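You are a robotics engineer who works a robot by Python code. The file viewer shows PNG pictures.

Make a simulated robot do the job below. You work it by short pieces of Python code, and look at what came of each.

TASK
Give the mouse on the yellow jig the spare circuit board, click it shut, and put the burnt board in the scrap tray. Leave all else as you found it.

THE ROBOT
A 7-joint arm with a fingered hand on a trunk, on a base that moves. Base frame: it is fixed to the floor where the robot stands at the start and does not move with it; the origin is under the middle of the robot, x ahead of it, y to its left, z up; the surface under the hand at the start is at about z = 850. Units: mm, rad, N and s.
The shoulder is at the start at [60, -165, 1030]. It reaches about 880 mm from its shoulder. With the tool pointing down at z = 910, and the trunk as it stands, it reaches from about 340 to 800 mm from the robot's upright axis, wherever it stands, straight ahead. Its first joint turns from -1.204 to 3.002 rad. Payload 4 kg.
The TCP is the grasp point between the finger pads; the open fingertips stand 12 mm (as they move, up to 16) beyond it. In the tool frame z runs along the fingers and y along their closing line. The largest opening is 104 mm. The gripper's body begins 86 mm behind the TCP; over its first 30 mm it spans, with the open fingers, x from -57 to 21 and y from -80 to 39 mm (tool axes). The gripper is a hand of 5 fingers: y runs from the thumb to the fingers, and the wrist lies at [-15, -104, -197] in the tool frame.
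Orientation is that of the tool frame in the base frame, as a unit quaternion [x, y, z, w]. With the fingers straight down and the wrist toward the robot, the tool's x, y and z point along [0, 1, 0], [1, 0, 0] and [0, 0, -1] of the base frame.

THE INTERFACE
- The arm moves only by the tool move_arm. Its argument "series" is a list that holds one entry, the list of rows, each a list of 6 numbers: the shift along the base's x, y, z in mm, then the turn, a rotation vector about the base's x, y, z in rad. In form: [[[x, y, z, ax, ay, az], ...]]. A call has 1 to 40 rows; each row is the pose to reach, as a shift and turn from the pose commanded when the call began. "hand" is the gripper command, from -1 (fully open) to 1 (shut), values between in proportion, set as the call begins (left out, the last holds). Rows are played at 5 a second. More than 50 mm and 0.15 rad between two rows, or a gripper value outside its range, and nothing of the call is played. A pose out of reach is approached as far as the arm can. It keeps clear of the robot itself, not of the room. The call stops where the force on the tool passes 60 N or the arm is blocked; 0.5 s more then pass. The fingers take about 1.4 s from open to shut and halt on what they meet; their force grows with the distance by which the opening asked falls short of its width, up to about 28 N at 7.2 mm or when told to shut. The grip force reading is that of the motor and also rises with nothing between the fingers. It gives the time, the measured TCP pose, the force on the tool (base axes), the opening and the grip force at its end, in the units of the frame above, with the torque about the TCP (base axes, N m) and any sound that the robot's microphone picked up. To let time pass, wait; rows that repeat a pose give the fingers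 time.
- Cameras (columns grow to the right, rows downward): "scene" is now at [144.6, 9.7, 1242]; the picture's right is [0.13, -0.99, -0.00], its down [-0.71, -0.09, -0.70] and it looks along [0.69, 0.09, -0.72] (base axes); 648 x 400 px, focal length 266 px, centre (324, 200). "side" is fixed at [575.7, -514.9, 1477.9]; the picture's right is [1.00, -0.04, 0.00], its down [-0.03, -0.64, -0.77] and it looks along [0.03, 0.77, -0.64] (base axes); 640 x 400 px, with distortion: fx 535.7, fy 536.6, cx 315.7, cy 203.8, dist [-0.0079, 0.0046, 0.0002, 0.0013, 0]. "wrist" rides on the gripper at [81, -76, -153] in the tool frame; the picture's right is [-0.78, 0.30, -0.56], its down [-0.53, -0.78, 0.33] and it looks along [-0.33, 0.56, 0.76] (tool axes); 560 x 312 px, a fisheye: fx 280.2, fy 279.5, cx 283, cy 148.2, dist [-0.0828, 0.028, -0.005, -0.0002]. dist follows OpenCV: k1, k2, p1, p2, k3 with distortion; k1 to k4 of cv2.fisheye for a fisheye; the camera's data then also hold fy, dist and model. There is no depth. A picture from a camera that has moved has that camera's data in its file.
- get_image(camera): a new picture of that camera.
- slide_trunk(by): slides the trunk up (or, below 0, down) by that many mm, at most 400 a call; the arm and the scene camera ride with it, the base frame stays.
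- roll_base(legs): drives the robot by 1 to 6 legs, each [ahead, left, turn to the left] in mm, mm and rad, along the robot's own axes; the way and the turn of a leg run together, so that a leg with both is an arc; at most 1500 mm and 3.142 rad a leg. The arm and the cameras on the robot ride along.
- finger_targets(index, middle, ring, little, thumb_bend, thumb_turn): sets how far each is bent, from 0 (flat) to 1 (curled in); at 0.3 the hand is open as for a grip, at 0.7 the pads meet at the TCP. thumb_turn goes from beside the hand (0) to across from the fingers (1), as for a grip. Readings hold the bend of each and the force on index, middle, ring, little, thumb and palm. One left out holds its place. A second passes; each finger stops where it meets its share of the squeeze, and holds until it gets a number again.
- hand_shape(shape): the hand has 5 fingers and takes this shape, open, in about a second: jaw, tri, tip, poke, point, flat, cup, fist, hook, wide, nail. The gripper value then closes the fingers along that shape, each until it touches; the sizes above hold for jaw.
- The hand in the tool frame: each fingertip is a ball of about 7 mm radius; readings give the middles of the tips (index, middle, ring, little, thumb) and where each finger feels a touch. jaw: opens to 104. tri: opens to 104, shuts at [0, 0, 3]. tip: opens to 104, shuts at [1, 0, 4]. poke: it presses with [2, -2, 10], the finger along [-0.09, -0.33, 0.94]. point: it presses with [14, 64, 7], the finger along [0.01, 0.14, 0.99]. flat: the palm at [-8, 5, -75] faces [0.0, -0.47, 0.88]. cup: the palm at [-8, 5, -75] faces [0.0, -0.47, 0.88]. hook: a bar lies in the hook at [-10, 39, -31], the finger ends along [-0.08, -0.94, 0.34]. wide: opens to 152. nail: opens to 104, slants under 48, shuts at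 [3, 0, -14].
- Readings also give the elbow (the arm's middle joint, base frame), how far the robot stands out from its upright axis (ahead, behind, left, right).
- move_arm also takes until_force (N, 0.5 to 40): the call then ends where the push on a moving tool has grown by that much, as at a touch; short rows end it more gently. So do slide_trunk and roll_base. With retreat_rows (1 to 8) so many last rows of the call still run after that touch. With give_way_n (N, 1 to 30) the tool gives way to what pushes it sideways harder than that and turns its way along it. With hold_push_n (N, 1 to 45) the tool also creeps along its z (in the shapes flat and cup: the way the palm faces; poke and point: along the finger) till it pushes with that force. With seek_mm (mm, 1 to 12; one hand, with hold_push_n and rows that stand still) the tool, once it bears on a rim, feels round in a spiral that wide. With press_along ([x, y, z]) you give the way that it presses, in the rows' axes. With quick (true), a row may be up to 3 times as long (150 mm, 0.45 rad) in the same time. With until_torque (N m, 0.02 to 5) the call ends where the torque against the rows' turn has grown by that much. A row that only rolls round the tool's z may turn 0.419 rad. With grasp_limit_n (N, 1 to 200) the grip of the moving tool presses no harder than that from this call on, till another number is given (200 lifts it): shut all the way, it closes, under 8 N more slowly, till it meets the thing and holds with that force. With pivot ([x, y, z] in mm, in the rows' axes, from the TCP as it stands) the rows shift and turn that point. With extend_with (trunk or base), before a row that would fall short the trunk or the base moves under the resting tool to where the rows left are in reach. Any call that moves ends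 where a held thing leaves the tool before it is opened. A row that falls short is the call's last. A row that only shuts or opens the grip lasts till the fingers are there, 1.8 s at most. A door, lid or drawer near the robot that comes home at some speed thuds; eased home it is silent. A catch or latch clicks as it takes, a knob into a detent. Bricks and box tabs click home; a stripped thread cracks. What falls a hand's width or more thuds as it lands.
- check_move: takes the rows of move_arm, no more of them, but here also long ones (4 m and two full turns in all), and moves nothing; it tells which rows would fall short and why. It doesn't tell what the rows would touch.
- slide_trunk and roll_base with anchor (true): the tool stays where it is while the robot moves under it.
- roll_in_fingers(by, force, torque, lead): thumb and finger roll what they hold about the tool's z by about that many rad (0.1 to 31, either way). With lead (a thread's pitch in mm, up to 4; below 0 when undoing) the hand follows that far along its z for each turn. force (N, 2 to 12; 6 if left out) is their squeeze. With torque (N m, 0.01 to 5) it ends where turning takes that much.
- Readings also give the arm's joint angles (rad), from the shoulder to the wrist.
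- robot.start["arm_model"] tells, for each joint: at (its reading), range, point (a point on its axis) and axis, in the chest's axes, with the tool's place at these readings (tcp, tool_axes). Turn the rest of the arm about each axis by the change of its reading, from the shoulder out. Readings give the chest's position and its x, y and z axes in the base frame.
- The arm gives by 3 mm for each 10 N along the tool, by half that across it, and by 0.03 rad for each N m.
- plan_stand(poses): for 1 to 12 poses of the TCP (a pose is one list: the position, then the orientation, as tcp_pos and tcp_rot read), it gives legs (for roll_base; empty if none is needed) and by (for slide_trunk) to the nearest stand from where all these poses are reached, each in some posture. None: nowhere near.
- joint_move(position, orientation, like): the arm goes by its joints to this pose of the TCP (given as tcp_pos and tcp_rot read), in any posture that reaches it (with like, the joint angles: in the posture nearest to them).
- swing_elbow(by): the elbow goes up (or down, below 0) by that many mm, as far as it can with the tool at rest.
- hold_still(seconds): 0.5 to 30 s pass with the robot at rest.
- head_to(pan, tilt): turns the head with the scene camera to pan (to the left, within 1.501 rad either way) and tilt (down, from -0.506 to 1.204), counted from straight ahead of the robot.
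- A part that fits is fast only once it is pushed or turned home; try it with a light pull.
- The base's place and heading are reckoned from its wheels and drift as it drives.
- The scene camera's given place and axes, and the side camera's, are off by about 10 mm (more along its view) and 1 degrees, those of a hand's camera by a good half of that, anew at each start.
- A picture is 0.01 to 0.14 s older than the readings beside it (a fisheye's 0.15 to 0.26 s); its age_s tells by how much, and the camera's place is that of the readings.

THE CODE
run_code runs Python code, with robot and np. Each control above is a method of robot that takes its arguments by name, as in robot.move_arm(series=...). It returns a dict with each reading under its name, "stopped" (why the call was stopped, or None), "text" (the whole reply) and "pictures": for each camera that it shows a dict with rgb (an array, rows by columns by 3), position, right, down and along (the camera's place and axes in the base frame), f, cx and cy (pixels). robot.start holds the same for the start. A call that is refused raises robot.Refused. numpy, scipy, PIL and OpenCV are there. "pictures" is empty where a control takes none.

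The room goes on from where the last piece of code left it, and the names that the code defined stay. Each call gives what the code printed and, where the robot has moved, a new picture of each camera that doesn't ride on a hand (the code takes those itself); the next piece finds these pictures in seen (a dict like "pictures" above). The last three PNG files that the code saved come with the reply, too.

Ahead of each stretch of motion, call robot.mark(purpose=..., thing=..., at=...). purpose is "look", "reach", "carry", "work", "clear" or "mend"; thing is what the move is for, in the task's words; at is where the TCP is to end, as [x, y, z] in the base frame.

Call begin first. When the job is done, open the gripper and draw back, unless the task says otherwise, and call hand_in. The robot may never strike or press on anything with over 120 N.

Request:
begin()

```text
The code runs in /workdir/runs/start0.
clock: 0.0
tcp_pos: [625.3, -26.9, 1027.0]
tcp_rot: [0.707, 0.707, -0.001, 0.0]
force: [0.7, -0.1, -0.4]
moment: [0.02, 0.01, 0.01]
grip_width: 103.6
grip_force: 0.0
shape: jaw
bend: [0.3, 0.3, 0.3, 0.3, 0.3, 0.97]
finger forces: [0.1, 0.0, 0.1, 0.0, 0.1, 0.1]
fingertips: [[5.6, 58.2, 2.9], [-11.4, 59.4, 4.3], [-28.6, 59.4, -0.1], [-42.5, 56.7, -19.4], [-0.2, -59.1, 1.8]]
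joint angles: [1.527, 0.323, -0.878, 1.491, 0.853, -1.862, 0.822]
elbow: [387.2, -258.7, 1029.9]
trunk travel left (down, up): [-525.0, 385.0]
robot x, y, heading: [-1.2, -2.3, -0.001]
stands out: [701.0, 240.0, 240.0, 339.0]
chest position: [2.6, -2.4, 1030.5]
chest axes: [[1.0, 0.0, -0.0032], [0.0, 1.0, 0.0016], [0.0032, -0.0016, 1.0]]
head pan, tilt: [0.129, 0.796]
at 0 s; pictures: scene, side
```

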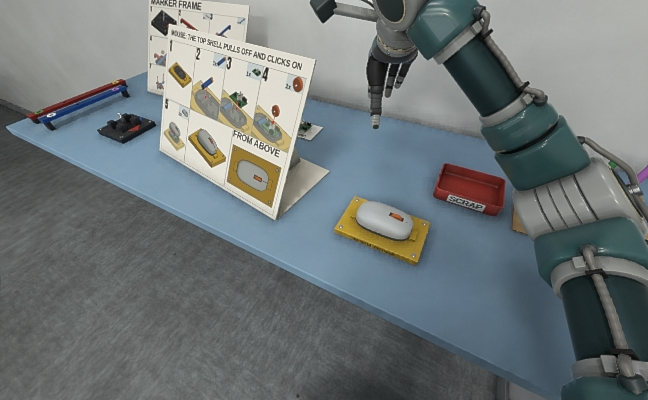

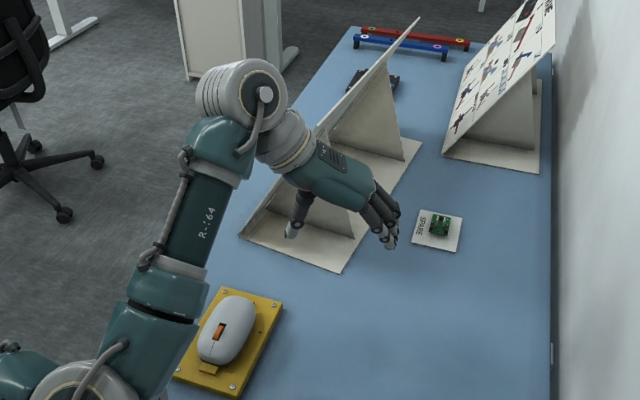

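```python
from PIL import Image
import cv2, os
print(robot.start.keys())
print(os.getcwd())
for k,v in robot.start['pictures'].items():
    print(k, {a:b for a,b in v.items() if a!='rgb'})
print(robot.start['arm_model'])
def crop(p, box, s, name):
    im=Image.fromarray(p['rgb'] if isinstance(p,dict) else p).crop(box)
    im=im.resize((int(im.width*s),int(im.height*s)),Image.LANCZOS); im.save(name)
sc=robot.get_image(camera='scene')
print(sc.keys())
sc=sc['pictures']['scene']
w=robot.get_image(camera='wrist')['pictures']['wrist']
print({a:b for a,b in w.items() if a!='rgb'})
crop(sc,(140,10,340,230),5,'a.png')
crop(sc,(320,140,540,280),5,'b.png')
crop(w,(0,0,560,312),2,'c.png')
```

```text
dict_keys(['stopped', 'text', 'clock', 'tcp_pos', 'tcp_rot', 'force', 'moment', 'grip_width', 'grip_force', 'shape', 'bend', 'finger forces', 'fingertips', 'joint angles', 'elbow', 'trunk travel left (down, up)', 'robot x, y, heading', 'stands out', 'chest position', 'chest axes', 'head pan, tilt', 'pictures', 'arm_model'])
/workdir/runs/start0
scene {'position': array([ 144.6,    9.7, 1242. ]), 'right': array([ 0.1294, -0.9916, -0.002 ]), 'down': array([-0.7113, -0.0914, -0.6969]), 'along': array([ 0.6909,  0.0916, -0.7172]), 'f': 265.9, 'cx': 324.0, 'cy': 200.0, 'age_s': 0.037}
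wrist {'position': array([ 549.1,   52. , 1179. ]), 'right': array([ 0.2965, -0.7764,  0.5562]), 'down': array([-0.7773, -0.5346, -0.3318]), 'along': array([ 0.555 , -0.334 , -0.7619]), 'f': 280.2, 'cx': 283.0, 'cy': 148.2, 'fy': 279.5, 'dist': array([-0.0828,  0.028 , -0.005 , -0.0002]), 'model': 'fisheye', 'age_s': 0.203}
side {'position': array([ 575.7, -514.9, 1477.9]), 'right': array([ 0.999 , -0.0447,  0.    ]), 'down': array([-0.0287, -0.6409, -0.7671]), 'along': array([ 0.0343,  0.7663, -0.6416]), 'f': 535.7, 'cx': 315.7, 'cy': 203.8, 'fy': 536.6, 'dist': array([-0.0079,  0.0046,  0.0002,  0.0013,  0.    ]), 'model': 'radial', 'age_s': 0.075}
{'at': [1.52699, 0.32271, -0.8779, 1.48999, 0.85277, -1.86244, 0.82153], 'range': [[-1.15192, 2.96706], [-0.40143, 2.56563], [-2.56563, 2.56563], [0.03491, 2.51327], [-2.86234, 2.86234], [-2.00713, 2.00713], [-3.00197, 3.00197]], 'point': [[56.7, -93.3, 0.2], [56.7, -163.3, 0.4], [153.3, -195.7, -3.5], [384.3, -256.6, 0.0], [438.1, -192.1, 61.9], [513.2, -39.2, 197.3], [546.5, -39.3, 153.5]], 'axis': [[0.0, -1.0, 0.0016], [-0.0406, -0.0016, -0.9992], [0.9476, -0.3172, -0.038], [-0.1712, -0.6046, 0.778], [0.3454, 0.7027, 0.6221], [0.5823, -0.6803, 0.4452], [0.6056, -0.0024, -0.7958]], 'slides': [False, False, False, False, False, False, False], 'tcp': [618.6, -24.8, 0.5], 'tool_axes': [[0.0006, 1.0, -0.0026], [1.0, -0.0006, 0.0047], [0.0047, -0.0026, -1.0]]}
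dict_keys(['stopped', 'text', 'taken', 'pictures'])
{'position': array([ 549.1,   52. , 1179. ]), 'right': array([ 0.2965, -0.7764,  0.5562]), 'down': array([-0.7773, -0.5346, -0.3318]), 'along': array([ 0.555 , -0.334 , -0.7619]), 'f': 280.2, 'cx': 283.0, 'cy': 148.2, 'fy': 279.5, 'dist': array([-0.0828,  0.028 , -0.005 , -0.0002]), 'model': 'fisheye', 'age_s': 0.203}
at 0 s; pictures: a.png, b.png, c.png
```

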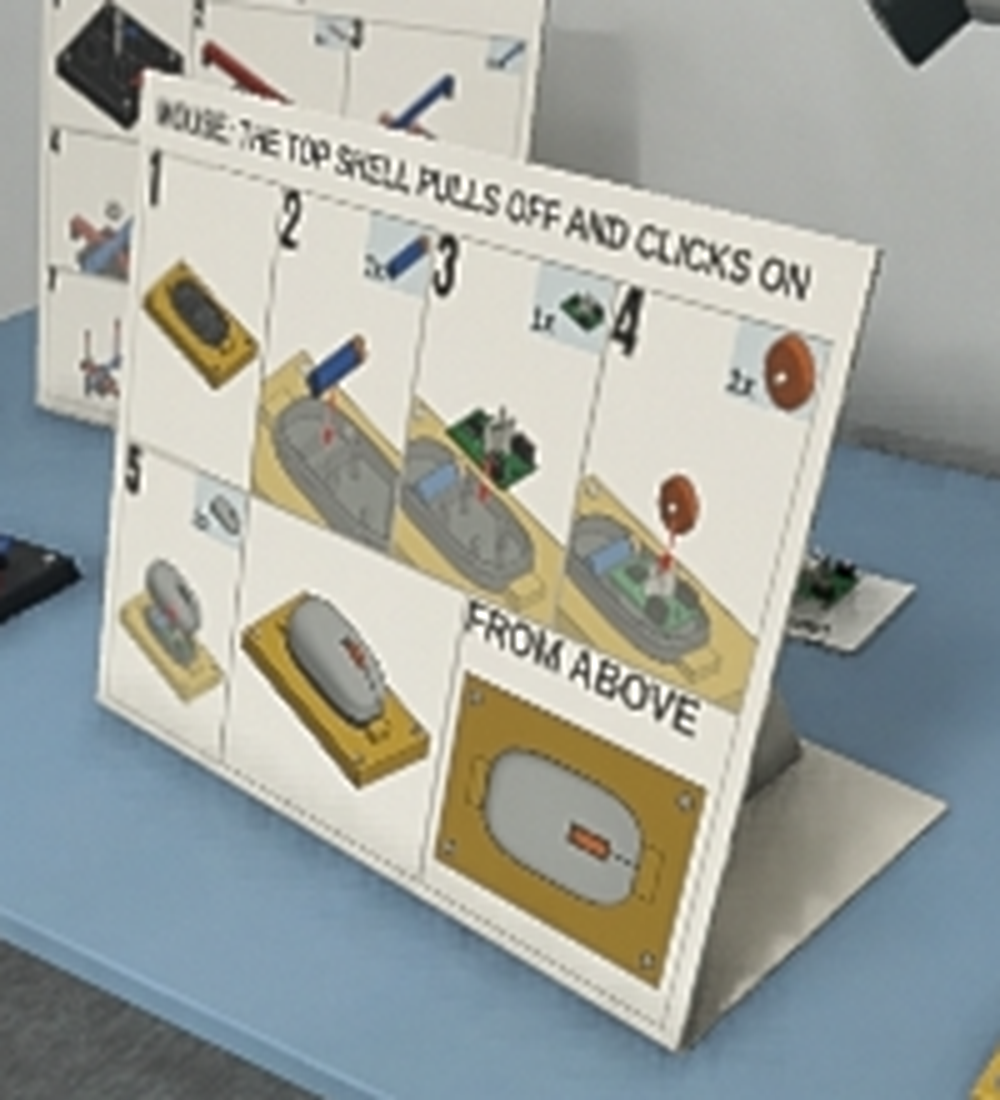

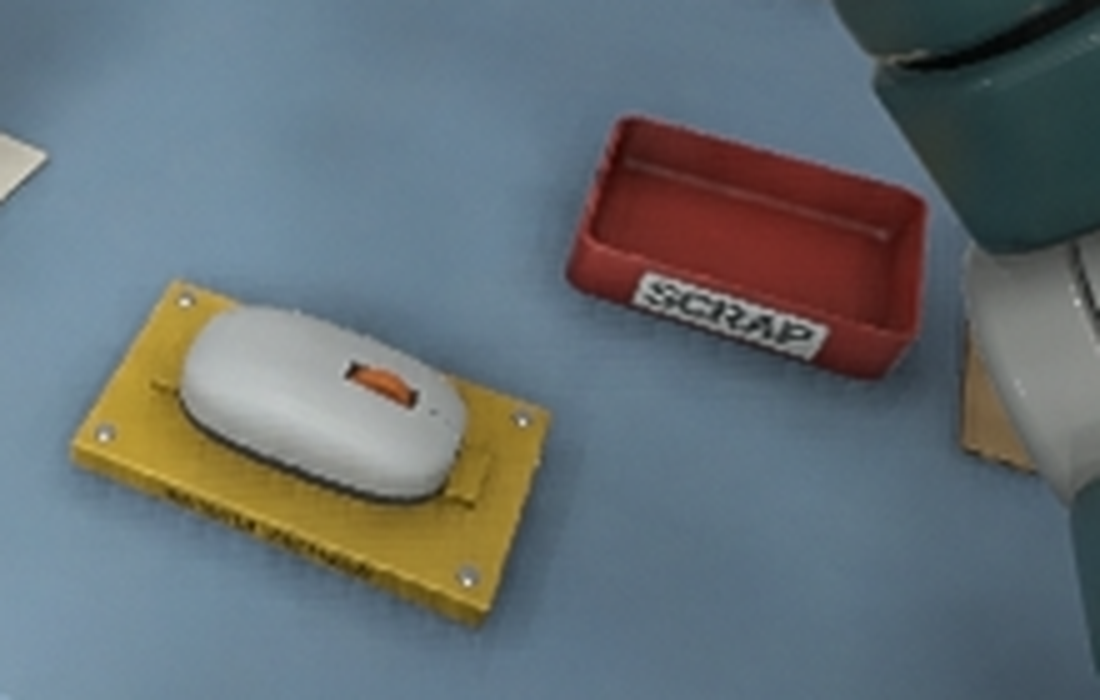

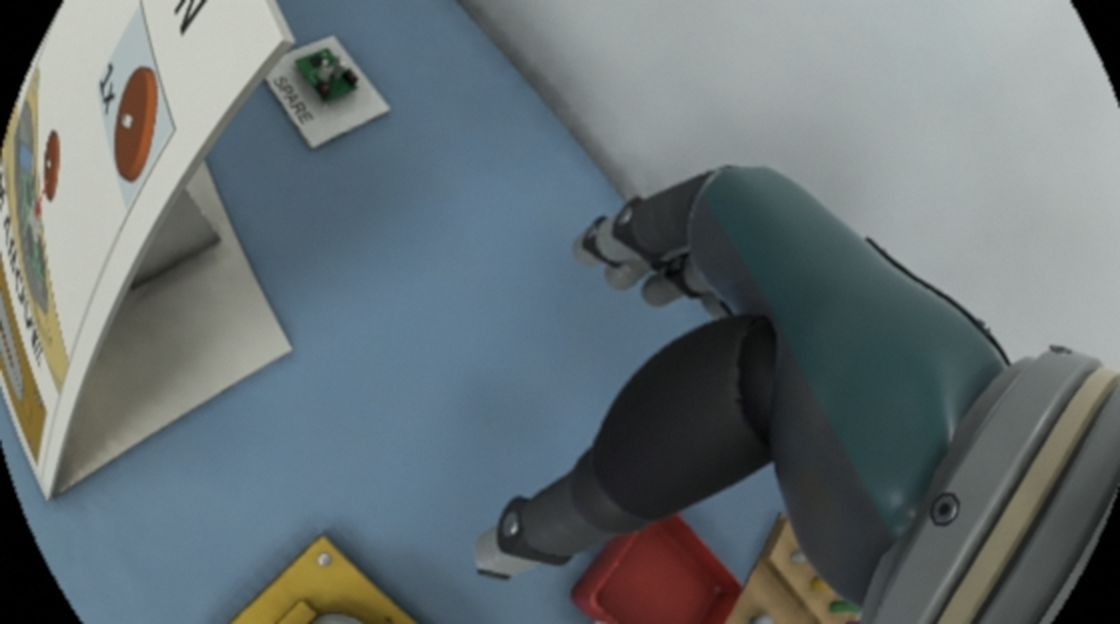

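```python
from scipy.spatial.transform import Rotation as Rot
np.set_printoptions(precision=2,suppress=True,linewidth=160)
def Rc(p): return np.array([p['right'],p['down'],p['along']],float)
def proj(p,X):
    X=np.atleast_2d(np.array(X,float)); c=(X-np.array(p['position']))@Rc(p).T
    fx=p['f']; fy=p.get('fy',fx); m=p.get('model')
    if m=='fisheye':
        r=np.hypot(c[:,0],c[:,1]); th=np.arctan2(r,c[:,2]); k=p['dist']
        td=th*(1+k[0]*th**2+k[1]*th**4+k[2]*th**6+k[3]*th**8)
        x=c[:,0]/np.maximum(r,1e-9)*td; y=c[:,1]/np.maximum(r,1e-9)*td
    else:
        x=c[:,0]/c[:,2]; y=c[:,1]/c[:,2]
        if m=='radial':
            k1,k2,p1,p2,k3=p['dist']; r2=x*x+y*y; d=1+k1*r2+k2*r2**2+k3*r2**3
            x,y=x*d+2*p1*x*y+p2*(r2+2*x*x), y*d+p1*(r2+2*y*y)+2*p2*x*y
    return np.stack([fx*x+p['cx'],fy*y+p['cy']],1)
def ray(p,uv):
    fx=p['f']; fy=p.get('fy',fx); m=p.get('model')
    x=(uv[0]-p['cx'])/fx; y=(uv[1]-p['cy'])/fy
    if m=='fisheye':
        td=np.hypot(x,y); th=td; k=p['dist']
        for _ in range(30): th=td/(1+k[0]*th**2+k[1]*th**4+k[2]*th**6+k[3]*th**8)
        d=np.array([x/td*np.sin(th),y/td*np.sin(th),np.cos(th)])
    elif m=='radial':
        K=np.array([[fx,0,p['cx']],[0,fy,p['cy']],[0,0,1]])
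        q=cv2.undistortPoints(np.array([[uv]],float),K,np.array(p['dist']))[0,0]; d=np.array([q[0],q[1],1])
    else: d=np.array([x,y,1])
    d=Rc(p).T@d; return d/np.linalg.norm(d)
def onz(p,uv,z):
    d=ray(p,uv); o=np.array(p['position'],float); return o+d*(z-o[2])/d[2]
def tri(*pairs):
    A=np.zeros((3,3)); b=np.zeros(3)
    for p,uv in pairs:
        d=ray(p,uv); M=np.eye(3)-np.outer(d,d); A+=M; b+=M@np.array(p['position'])
    X=np.linalg.solve(A,b)
    return X,[ (proj(p,X)[0]-uv).round(1) for p,uv in pairs]
from PIL import ImageDraw
def zoom(p,box,s,name,pts=None,grid=10,gain=1.0):
    a=p['rgb'] if isinstance(p,dict) else p
    if gain!=1.0: a=(255*(a/255.)**(1/gain)).astype(np.uint8)
    im=Image.fromarray(a).crop(box); im=im.resize((int(im.width*s),int(im.height*s)),Image.BICUBIC)
    d=ImageDraw.Draw(im)
    if grid:
        for u in range((box[0]+grid-1)//grid*grid,box[2],grid):
            x=(u-box[0]+.5)*s; d.line([(x,0),(x,8)],fill=(255,255,0)); d.text((x+2,8),str(u),fill=(255,255,0))
        for v in range((box[1]+grid-1)//grid*grid,box[3],grid):
            y=(v-box[1]+.5)*s; d.line([(0,y),(8,y)],fill=(255,255,0)); d.text((10,y-4),str(v),fill=(255,255,0))
    if pts is not None:
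        for u,v in pts:
            x=(u-box[0]+.5)*s; y=(v-box[1]+.5)*s
            d.ellipse([x-2,y-2,x+2,y+2],fill=(255,0,255))
    im.save(name)
S0=robot.start['pictures']; 
sd=robot.get_image(camera='side')['pictures']['side']
zoom(sd,(165,275,295,400),8,'a.png')
zoom(sd,(400,195,480,265),12,'b.png')
zoom(w,(120,5,205,85),12,'c.png')
print(np.abs(sd['rgb'].astype(int)-S0['side']['rgb']).mean())
```

```text
0.7995286458333334
at 0 s; pictures: a.png, b.png, c.png
```

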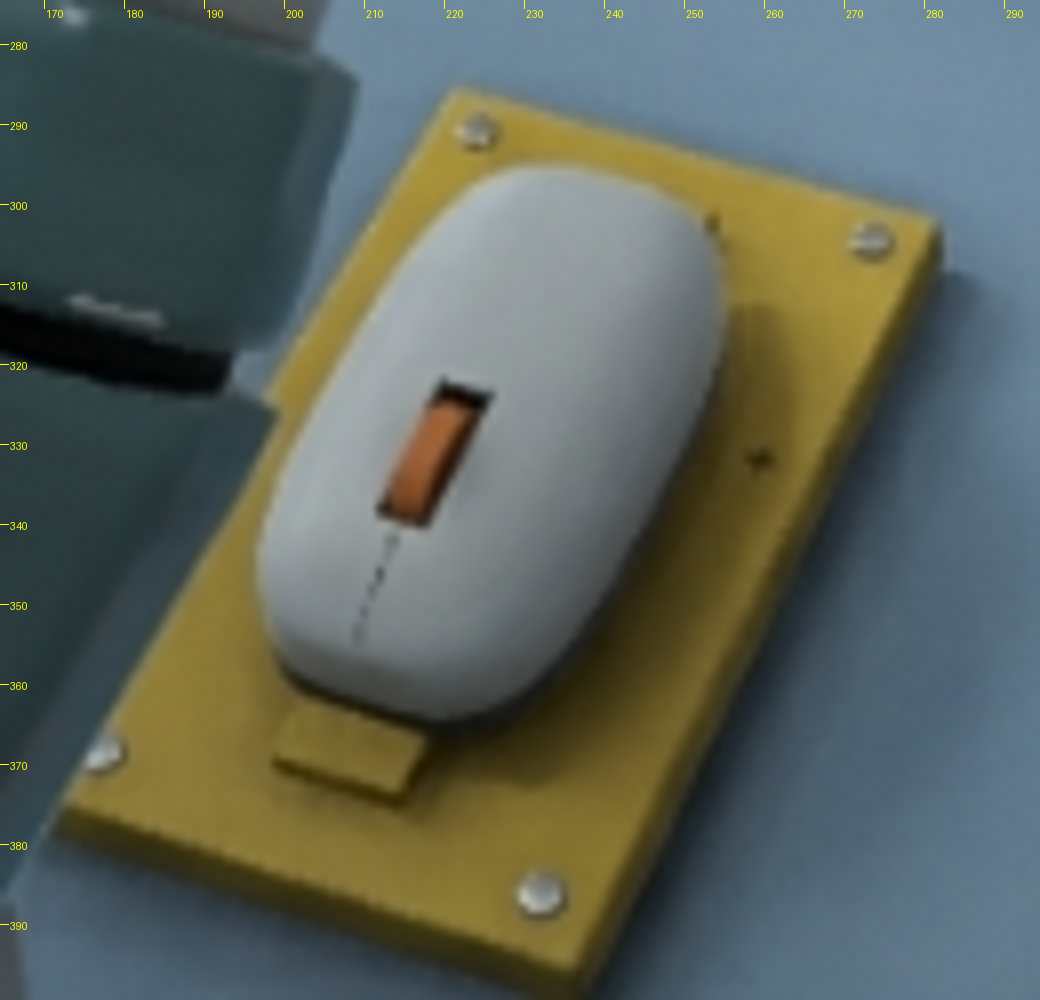

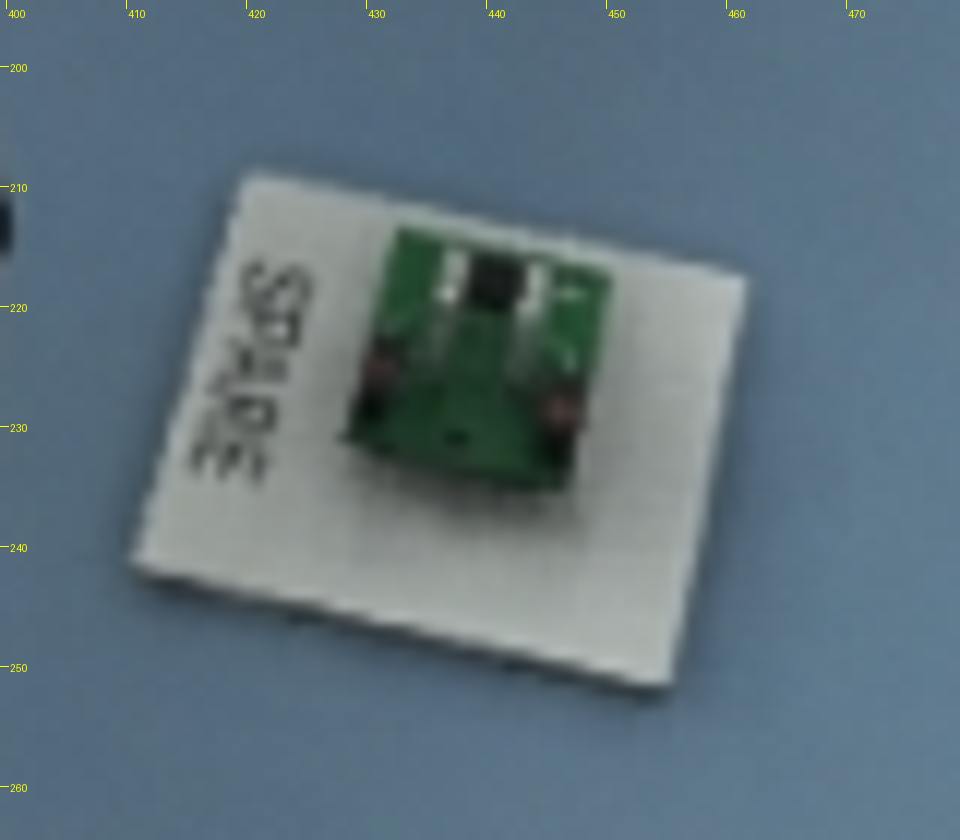

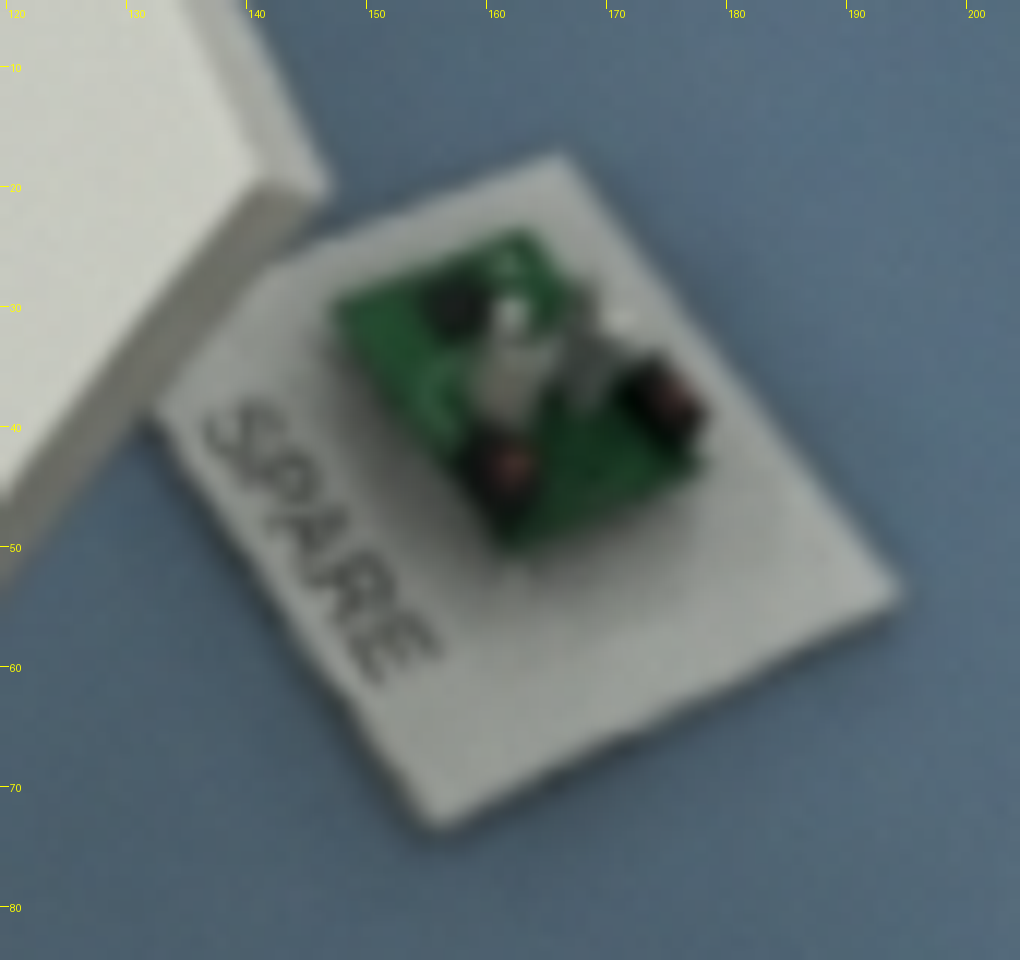

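```python
def avg(cam,n=6):
    ps=[robot.get_image(camera=cam)['pictures'][cam] for _ in range(n)]
    p=dict(ps[-1]); p['rgb']=np.mean([q['rgb'] for q in ps],0).round().astype(np.uint8); return p
sc0=avg('scene'); sd0=avg('side',3); w0=avg('wrist',4)
zoom(sc0,(325,185,440,275),9,'a.png')
zoom(sc0,(265,105,345,225),8,'b.png')
zoom(w0,(0,150,260,312),4,'c.png',grid=20)
```

```text
at 0 s; pictures: a.png, b.png, c.png
```

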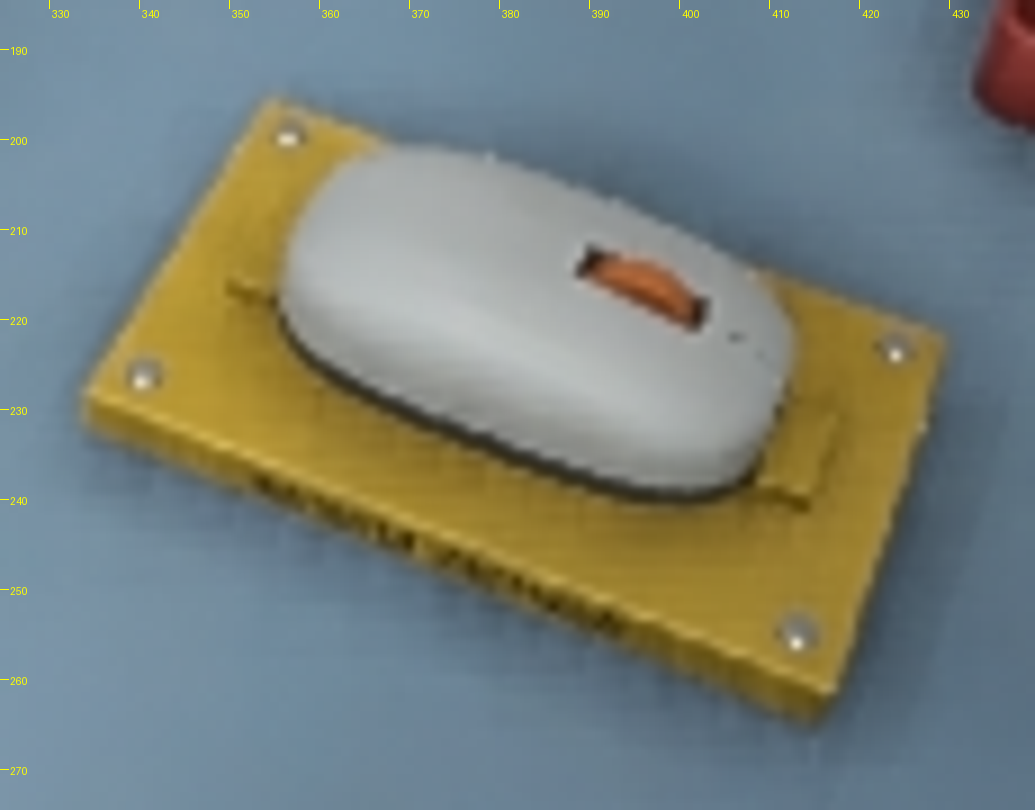

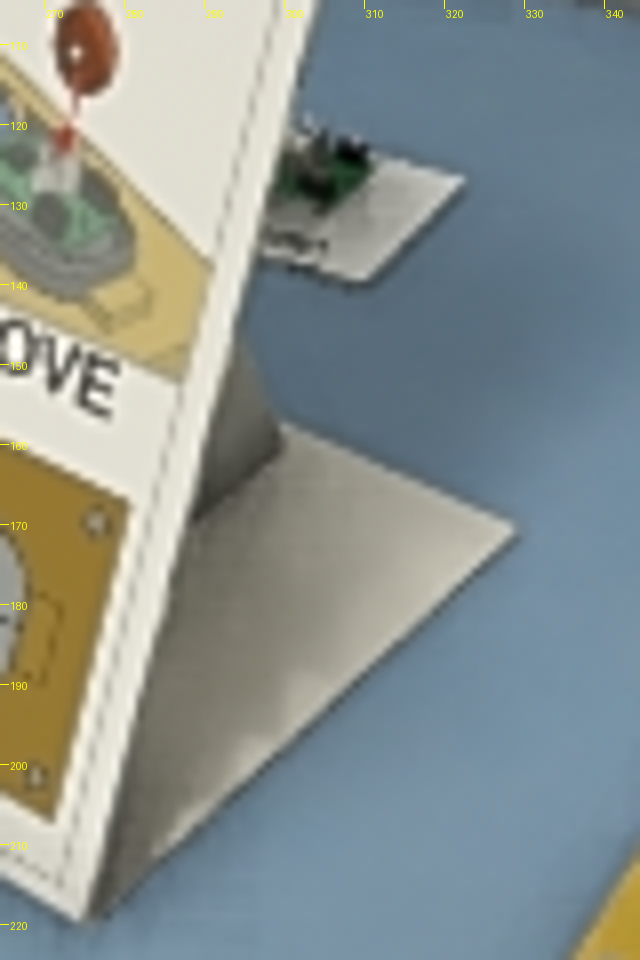

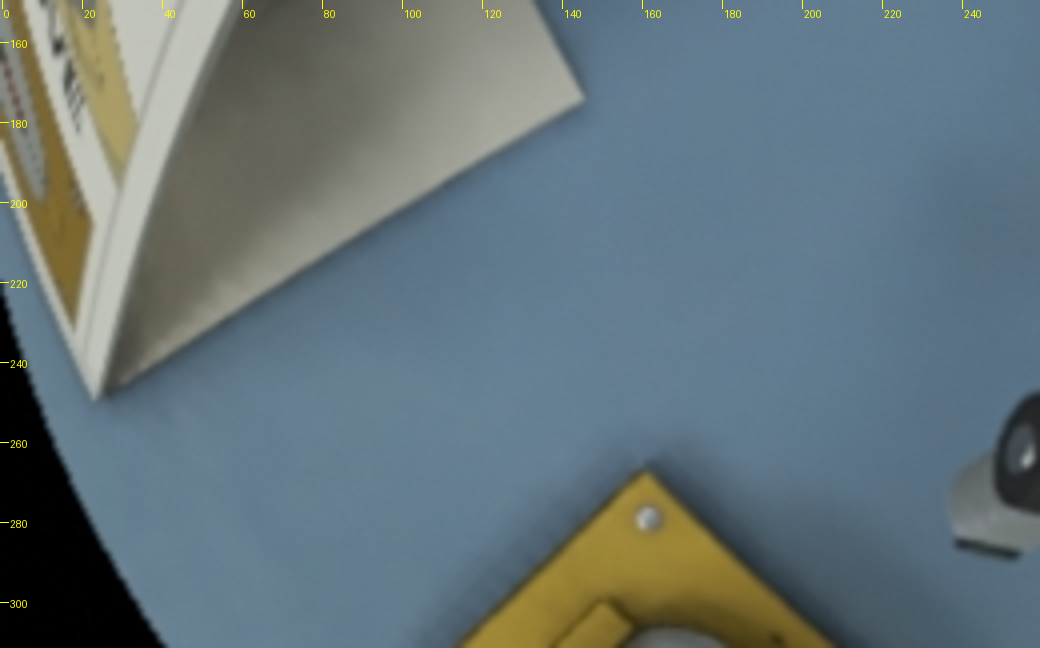

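```python
obs={
'sFL':[(sc0,(356.6,199.5)),(sd0,(273.3,304.6)),(w0,(161.6,279.0))],
'sNL':[(sc0,(340.4,226.2)),(sd0,(224.0,291.0))],
'sFR':[(sc0,(424.0,223.3)),(sd0,(232.0,386.1))],
'sNR':[(sc0,(413.0,255.0)),(sd0,(177.3,368.5))],
'stand':[(sc0,(329,170.5)),(w0,(145.5,174.2)),(sd0,(341,274))],
'plNR':[(sc0,(310.3,139.6)),(sd0,(410.3,241.3)),(w0,(156,73.3))],
'plFR':[(sc0,(322.6,126.8)),(sd0,(455.3,251.5)),(w0,(194.6,53.8))],
'plFL':[(sd0,(461.8,217.5)),(w0,(166.3,17.2))],
'slotB':[(sc0,(389.5,213.7)),(sd0,(222.8,322.8))],
'slotF':[(sc0,(402.5,219.3)),(sd0,(214.8,339.4))],
'bFL':[(sd0,(450.2,217)),(w0,(163.3,23.7))],
'bNL':[(sd0,(432.7,213.3)),(w0,(147.3,29.8))],
'bNR':[(sd0,(428.3,231)),(w0,(162,50.5))],
'bFR':[(sd0,(446.3,235.5)),(w0,(178,43.3))],
}
for k,v in obs.items(): print(k,*tri(*v))
zoom(sd0,(225,130,425,290),5,'a.png')
zoom(sc0,(420,150,540,250),8,'b.png')
zoom(w0,(260,230,460,312),5,'c.png')
```

```text
sFL [535.32  -5.42 853.85] [array([-0.4, -2.4]), array([-0.4,  3.4]), array([-2.9,  1.1])]
sNL [458.36  23.57 855.66] [array([-1.6, -2.1]), array([-1.9,  2.8])]
sFR [ 483.34 -133.1   854.51] [array([-0.8, -0.8]), array([-1. ,  1.3])]
sNR [ 409.14 -105.08  856.19] [array([-0.9, -1. ]), array([-1.2,  1.2])]
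stand [642.13  65.09 837.27] [array([-0.7, -2.5]), array([-2.4,  1.5]), array([-0. ,  3.5])]
plNR [768.32 132.75 840.18] [array([-1. , -3.3]), array([1.5, 2.9]), array([-3.2,  4.3])]
plFR [839.27 106.7  840.36] [array([-0.5, -3.2]), array([1.5, 2.2]), array([-3.7,  4. ])]
plFL [867.43 185.83 853.37] [array([ 1. , -1.5]), array([-0.4,  1.8])]
slotB [468.35 -61.5  890.48] [array([-1.4, -1.7]), array([-1.7,  2.3])]
slotF [460.02 -84.6  887.31] [array([-1.1, -1.3]), array([-1.4,  1.8])]
bFL [842.6  176.25 863.37] [array([ 0.9, -1.2]), array([-0.4,  1.6])]
bNL [814.31 187.34 863.29] [array([ 0.9, -1.2]), array([-0.4,  1.7])]
bNR [798.06 144.02 861.92] [array([ 1.2, -1.3]), array([-0.5,  1.9])]
bFR [826.74 133.28 861.08] [array([ 1.3, -1.6]), array([-0.5,  2.2])]
at 0 s; pictures: a.png, b.png, c.png
```

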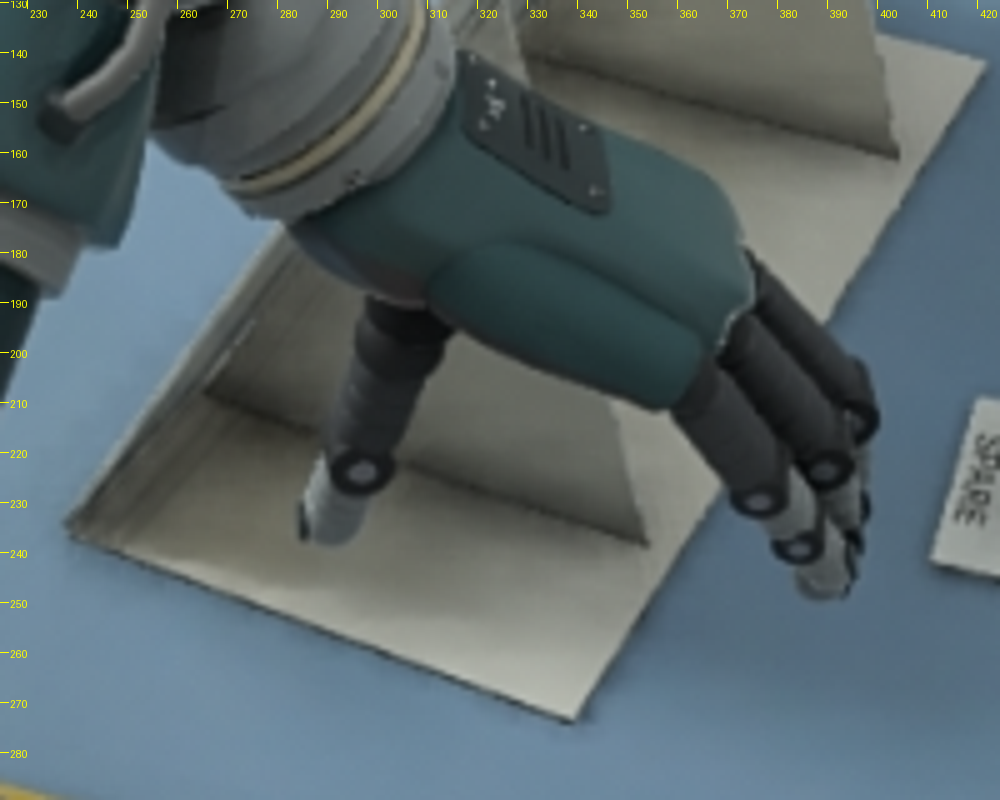

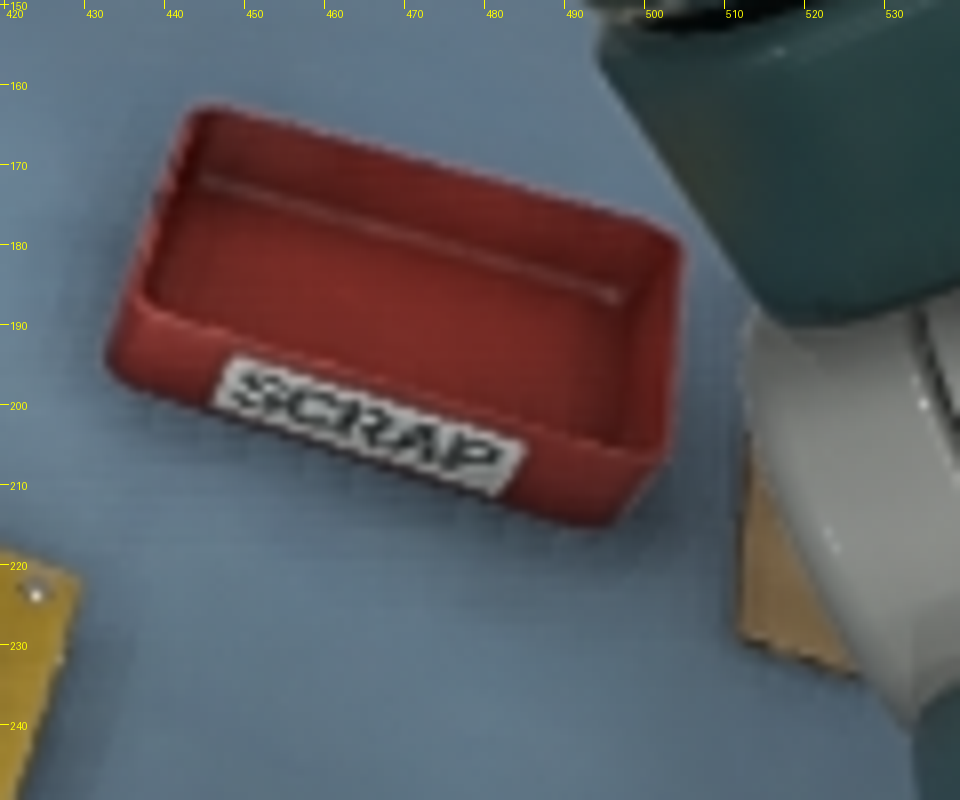

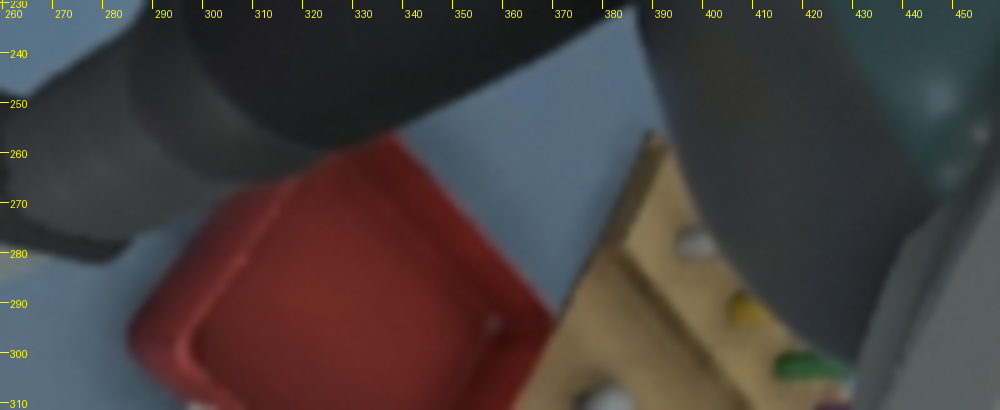

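```python
st=robot.start
def TR(r): return np.array(r['tcp_pos'],float),Rot.from_quat(r['tcp_rot']).as_matrix()
def tips(r):
    t,R=TR(r); return t+np.array(r['fingertips'])@R.T
T=tips(st); print(T)
zoom(sd0,(275,200,415,260),8,'a.png',pts=proj(sd0,T))
zoom(sc0,(355,40,425,140),9,'b.png',pts=proj(sc0,T))
zoom(w0,(220,80,400,300),4.5,'c.png',pts=proj(w0,T))
for nm,uv in [('edge1',(6,128)),('edge2',(560,396)),('edge3',(300,272)),('cardBL',(159.5,151)),('cardBR',(275.5,219.5)),('wall1',(320,101)),('wall2',(480,137))]:
    print(nm,onz(sc0,uv,845))
for nm,uv in [('edge1',(350,27)),('edge2',(200,325)),('wall1',(552,60)),('wall2',(550,399)),('cardBR',(238,235))]:
    print('side',nm,onz(sd0,uv,850))
print(tri((sc0,(316,60)),(w0,(146,20))))
print(tri((sc0,(169.5,24.5)),(sd0,(419,17))))
```

```text
[[ 683.5   -21.3  1024.01]
 [ 684.69  -38.31 1022.63]
 [ 684.7   -55.5  1027.06]
 [ 682.03  -69.37 1046.38]
 [ 566.2   -27.1  1025.28]]
edge1 [694.52 992.38 845.  ]
edge2 [ 235.24 -265.94  845.  ]
edge3 [357.89  78.23 845.  ]
cardBL [645.92 497.49 845.  ]
cardBR [462.6  147.09 845.  ]
wall1 [971.89 131.61 845.  ]
wall2 [ 815.78 -326.48  845.  ]
side edge1 [ 749.6  1060.02  850.  ]
side edge2 [430.61 -28.75 850.  ]
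side wall1 [1271.03  808.36  850.  ]
side wall2 [ 889.86 -164.77  850.  ]
side cardBR [472.87 158.1  850.  ]
(array([ 633.04,   92.52, 1083.19]), [array([-2.8, -1.5]), array([6.2, 8.1])])
(array([ 812.71,  461.88, 1094.02]), [array([-3.4, -5. ]), array([-0.1,  5.9])])
at 0 s; pictures: a.png, b.png, c.png
```

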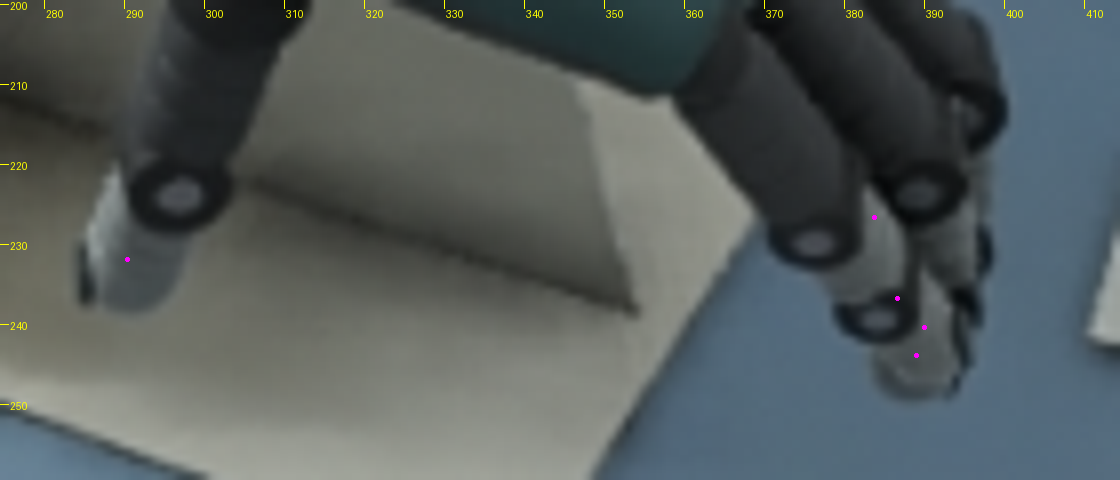

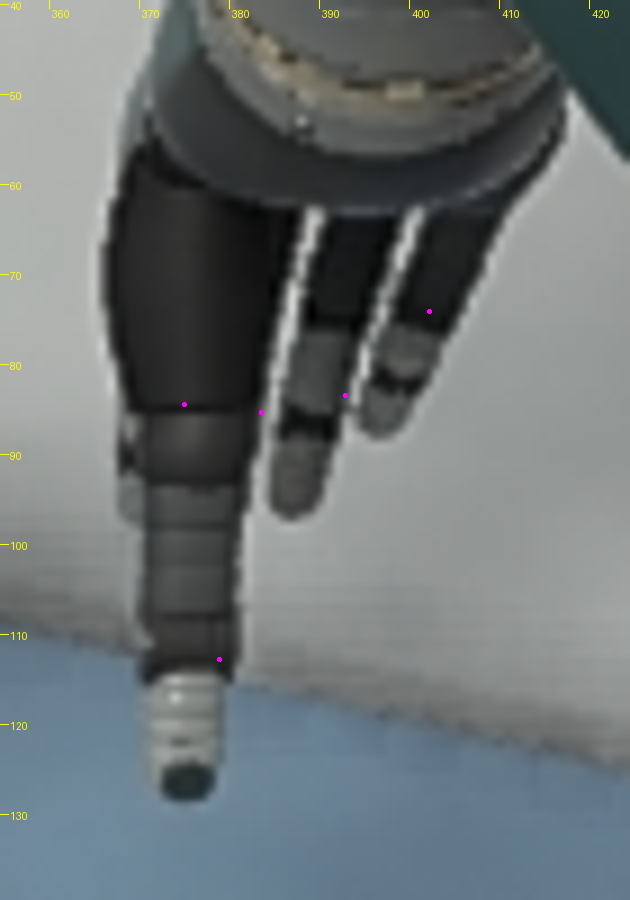

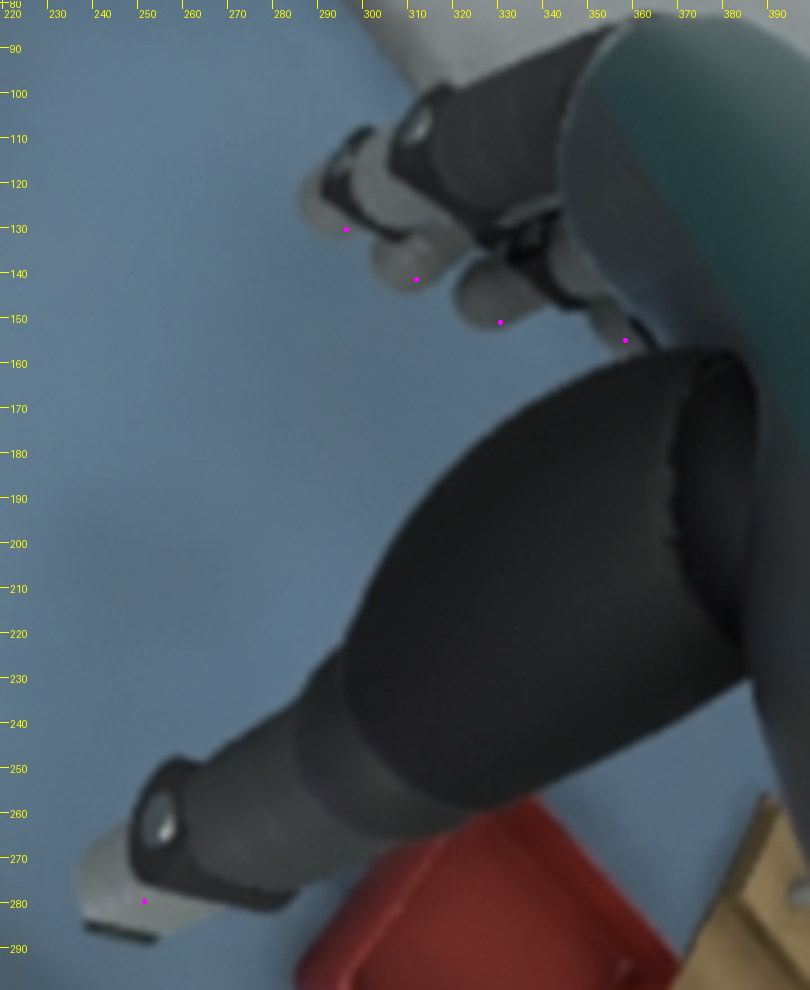

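```python
from scipy.optimize import least_squares
for p,c in [(sc0,'scene'),(sd0,'side'),(w0,'wrist')]: p['cam']=c
CAL={'scene':np.zeros(6),'side':np.zeros(6),'wrist':np.zeros(6)}
def corr(p,cal=None):
    c=(cal or CAL)[p['cam']]; R=Rc(p); q=dict(p)
    U,_,Vt=np.linalg.svd(R); R=U@Vt
    q['position']=np.array(p['position'])+R.T@c[:3]
    R2=Rot.from_rotvec(c[3:]).as_matrix()@R
    q['right'],q['down'],q['along']=R2
    return q
known=[(sc0,T[4],(375.2,123.5),1),(sc0,T[2],(387.2,94.0),.7),(sc0,T[3],(396.8,85.0),.7),
 (w0,T[4],(247,275.5),2),(w0,T[0],(293.5,124.3),1),(w0,T[1],(310,136.2),1),(w0,T[2],(328.5,144.3),1),
 (sd0,T[4],(290.7,232.5),1),(sd0,T[2],(388.7,244.3),1)]
obs['stand']=[(sc0,(329,170.5)),(w0,(145.5,174.2)),(sd0,(339.5,273.5))]
obs['standN']=[(sc0,(275.3,219.8)),(w0,(23.5,249.5))]
obs['rib']=[(sc0,(299.8,161)),(sd0,(354.3,238.8)),(w0,(110,119.5))]
levels=[['sFL','sNL','sFR','sNR'],['plNR','plFR','plFL'],['bFL','bNL','bNR','bFR']]
zprior={'stand':(852,4)}
LM={}
def BA(verbose=True):
    names=list(obs); X0=np.array([LM[n] if n in LM else tri(*[(corr(p),uv) for p,uv in obs[n]])[0] for n in names])
    cams=['scene','side','wrist']
    def res(x,info=False):
        cal={c:x[6*i:6*i+6] for i,c in enumerate(cams)}; X=dict(zip(names,x[18:].reshape(-1,3)))
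        cache={}
        def C(p):
            if id(p) not in cache: cache[id(p)]=corr(p,cal)
            return cache[id(p)]
        r=[]
        for n in names:
            for p,uv in obs[n]:
                e=proj(C(p),X[n])[0]-uv; r+=list(e/p.get('sig',0.5))
                if info: print(n,p['cam'],e.round(1),end='; ')
            if info: print('->',X[n].round(1))
        for p,P,uv,s in known:
            e=proj(C(p),P)[0]-uv; r+=list(e/s)
            if info: print('known',p['cam'],e.round(1),end='; ')
        for L in levels:
            z=np.array([X[n][2] for n in L]); r+=list((z-z.mean())/0.3)
        for n,(z,s) in zprior.items(): r.append((X[n][2]-z)/s)
        for c,(a,b) in zip(cams,[(8,.015),(8,.015),(4,.01)]):
            r+=list(cal[c][:3]/a)+list(cal[c][3:]/b)
        return np.array(r)
    x0=np.concatenate([CAL[c] for c in cams]+[X0.ravel()])
    s=least_squares(res,x0,loss='soft_l1',f_scale=2,x_scale=np.r_[[1,1,1,.002,.002,.002]*3,np.ones(X0.size)])
    for i,c in enumerate(cams): CAL[c]=s.x[6*i:6*i+6]
    LM.update(dict(zip(names,s.x[18:].reshape(-1,3))))
    if verbose: res(s.x,True)
    print(); print({c:(v[:3].round(1),np.degrees(v[3:]).round(2)) for c,v in CAL.items()},s.cost)
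BA()
```

```text
sFL scene [0.2 0.1]; sFL side [0.1 0.1]; sFL wrist [-0.1  0. ]; -> [537.4 -10.4 865.9]
sNL scene [ 0.  -0.1]; sNL side [-0. -0.]; -> [463.1  18.4 865.8]
sFR scene [-0.1  0.1]; sFR side [0.1 0.1]; -> [ 487.  -139.8  865.9]
sNR scene [ 0.2 -0.1]; sNR side [-0.1 -0.2]; -> [ 413.4 -111.2  865.8]
stand scene [0.3 0.2]; stand wrist [-0.  -0.3]; stand side [-0.2  0. ]; -> [639.3  57.3 854.2]
plNR scene [-0.2  0.1]; plNR side [0.2 0.1]; plNR wrist [-0.   0.1]; -> [763.6 122.7 856.6]
plFR scene [-0.1  0.2]; plFR side [-0.  -0.2]; plFR wrist [0.2 0.1]; -> [833.1  96.9 856.6]
plFL side [-0. -0.]; plFL wrist [0.1 0. ]; -> [864.7 179.2 856.6]
slotB scene [-0.1 -0.2]; slotB side [-0.1  0.1]; -> [472.7 -67.9 901.7]
slotF scene [0.1 0.1]; slotF side [ 0.1 -0.1]; -> [464.2 -91.2 898.4]
bFL side [0.  0.3]; bFL wrist [-0.1 -0.2]; -> [840.5 170.3 865.6]
bNL side [0.1 0.3]; bNL wrist [-0.2 -0.1]; -> [812.3 181.2 865.6]
bNR side [ 0.  -0.1]; bNR wrist [0.  0.1]; -> [795.5 137.6 865.5]
bFR side [ 0.  -0.6]; bFR wrist [0.2 0.3]; -> [823.6 126.7 865.5]
standN scene [-0.5 -0.1]; standN wrist [0.3 0.1]; -> [472.9 149.7 856.3]
rib scene [ 0.3 -0.3]; rib side [-0.   0.3]; rib wrist [-0.3 -0.1]; -> [670.5 134.3 854.2]
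known scene [-0.7  0.3]; known scene [ 0.5 -0.2]; known scene [-0.2 -0. ]; known wrist [ 0.7 -0.2]; known wrist [ 0.3 -0.2]; known wrist [-0.5 -0.5]; known wrist [0.1 1.1]; known side [-0.2 -0.4]; known side [0.1 0.3]; 
{'scene': (array([ -0.9, -13.7, -14.8]), array([-0.19, -0.42, -0.8 ])), 'side': (array([-1.7, -3.5, -2.2]), array([ 0.26, -0.13,  0.3 ])), 'wrist': (array([1.4, 4.3, 2.9]), array([ 0.11, -0.21, -0.06]))} 10.571670472979697
at 0 s; pictures: none, as the robot has not moved
```

```python
C=corr
zoom(sc0,(295,45,335,85),12,'a.png',grid=5)
zoom(sd0,(290,0,440,150),6,'b.png')
zoom(w0,(0,0,170,170),5,'c.png')
print(tri((C(sc0),(316,60)),(C(w0),(146,20))))
print(tri((C(sc0),(315,59.5)),(C(w0),(141.5,19.5))))
print(tri((C(sc0),(169.5,24.5)),(C(sd0),(419,17))))
for nm,uv in [('edge1',(6,128)),('edge2',(560,396)),('edge3',(300,272)),('cardBL',(159.5,151)),('cardBR',(275.5,219.5)),('wall1',(320,101)),('wall2',(480,137))]:
    print(nm,onz(C(sc0),uv,852))
for nm,uv in [('edge1',(350,27)),('edge2',(200,325)),('wall1',(552,60)),('wall2',(550,399)),('cardBR',(238,235))]:
    print('side',nm,onz(C(sd0),uv,852))
print('tray',tri((C(sc0),(436,186.5)),(C(w0),(295,301))), onz(C(sc0),(433,196),852),onz(C(sc0),(495,215.5),852))
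```

```text
(array([ 605.22,   77.95, 1112.15]), [array([-0.2, -0.1]), array([0.5, 0.7])])
(array([ 603.5 ,   79.04, 1113.28]), [array([0., 0.]), array([-0., -0.])])
(array([ 805.45,  440.77, 1112.55]), [array([-0.4, -0.5]), array([-0. ,  0.6])])
edge1 [ 737.85 1035.02  852.  ]
edge2 [ 234.09 -272.91  852.  ]
edge3 [366.95  80.08 852.  ]
cardBL [675.5  513.17 852.  ]
cardBR [476.96 149.94 852.  ]
wall1 [1007.54  126.22  852.  ]
wall2 [ 833.29 -345.45  852.  ]
side edge1 [ 747.38 1046.74  852.  ]
side edge2 [431.68 -32.16 852.  ]
side wall1 [1269.87  805.96  852.  ]
side wall2 [ 892.02 -165.5   852.  ]
side cardBR [473.67 153.77 852.  ]
tray (array([ 572.63, -171.21,  886.41]), [array([-0.,  0.]), array([0., 0.])]) [ 579.96 -176.01  852.  ] [ 535.93 -291.14  852.  ]
at 0 s; pictures: a.png, b.png, c.png
```

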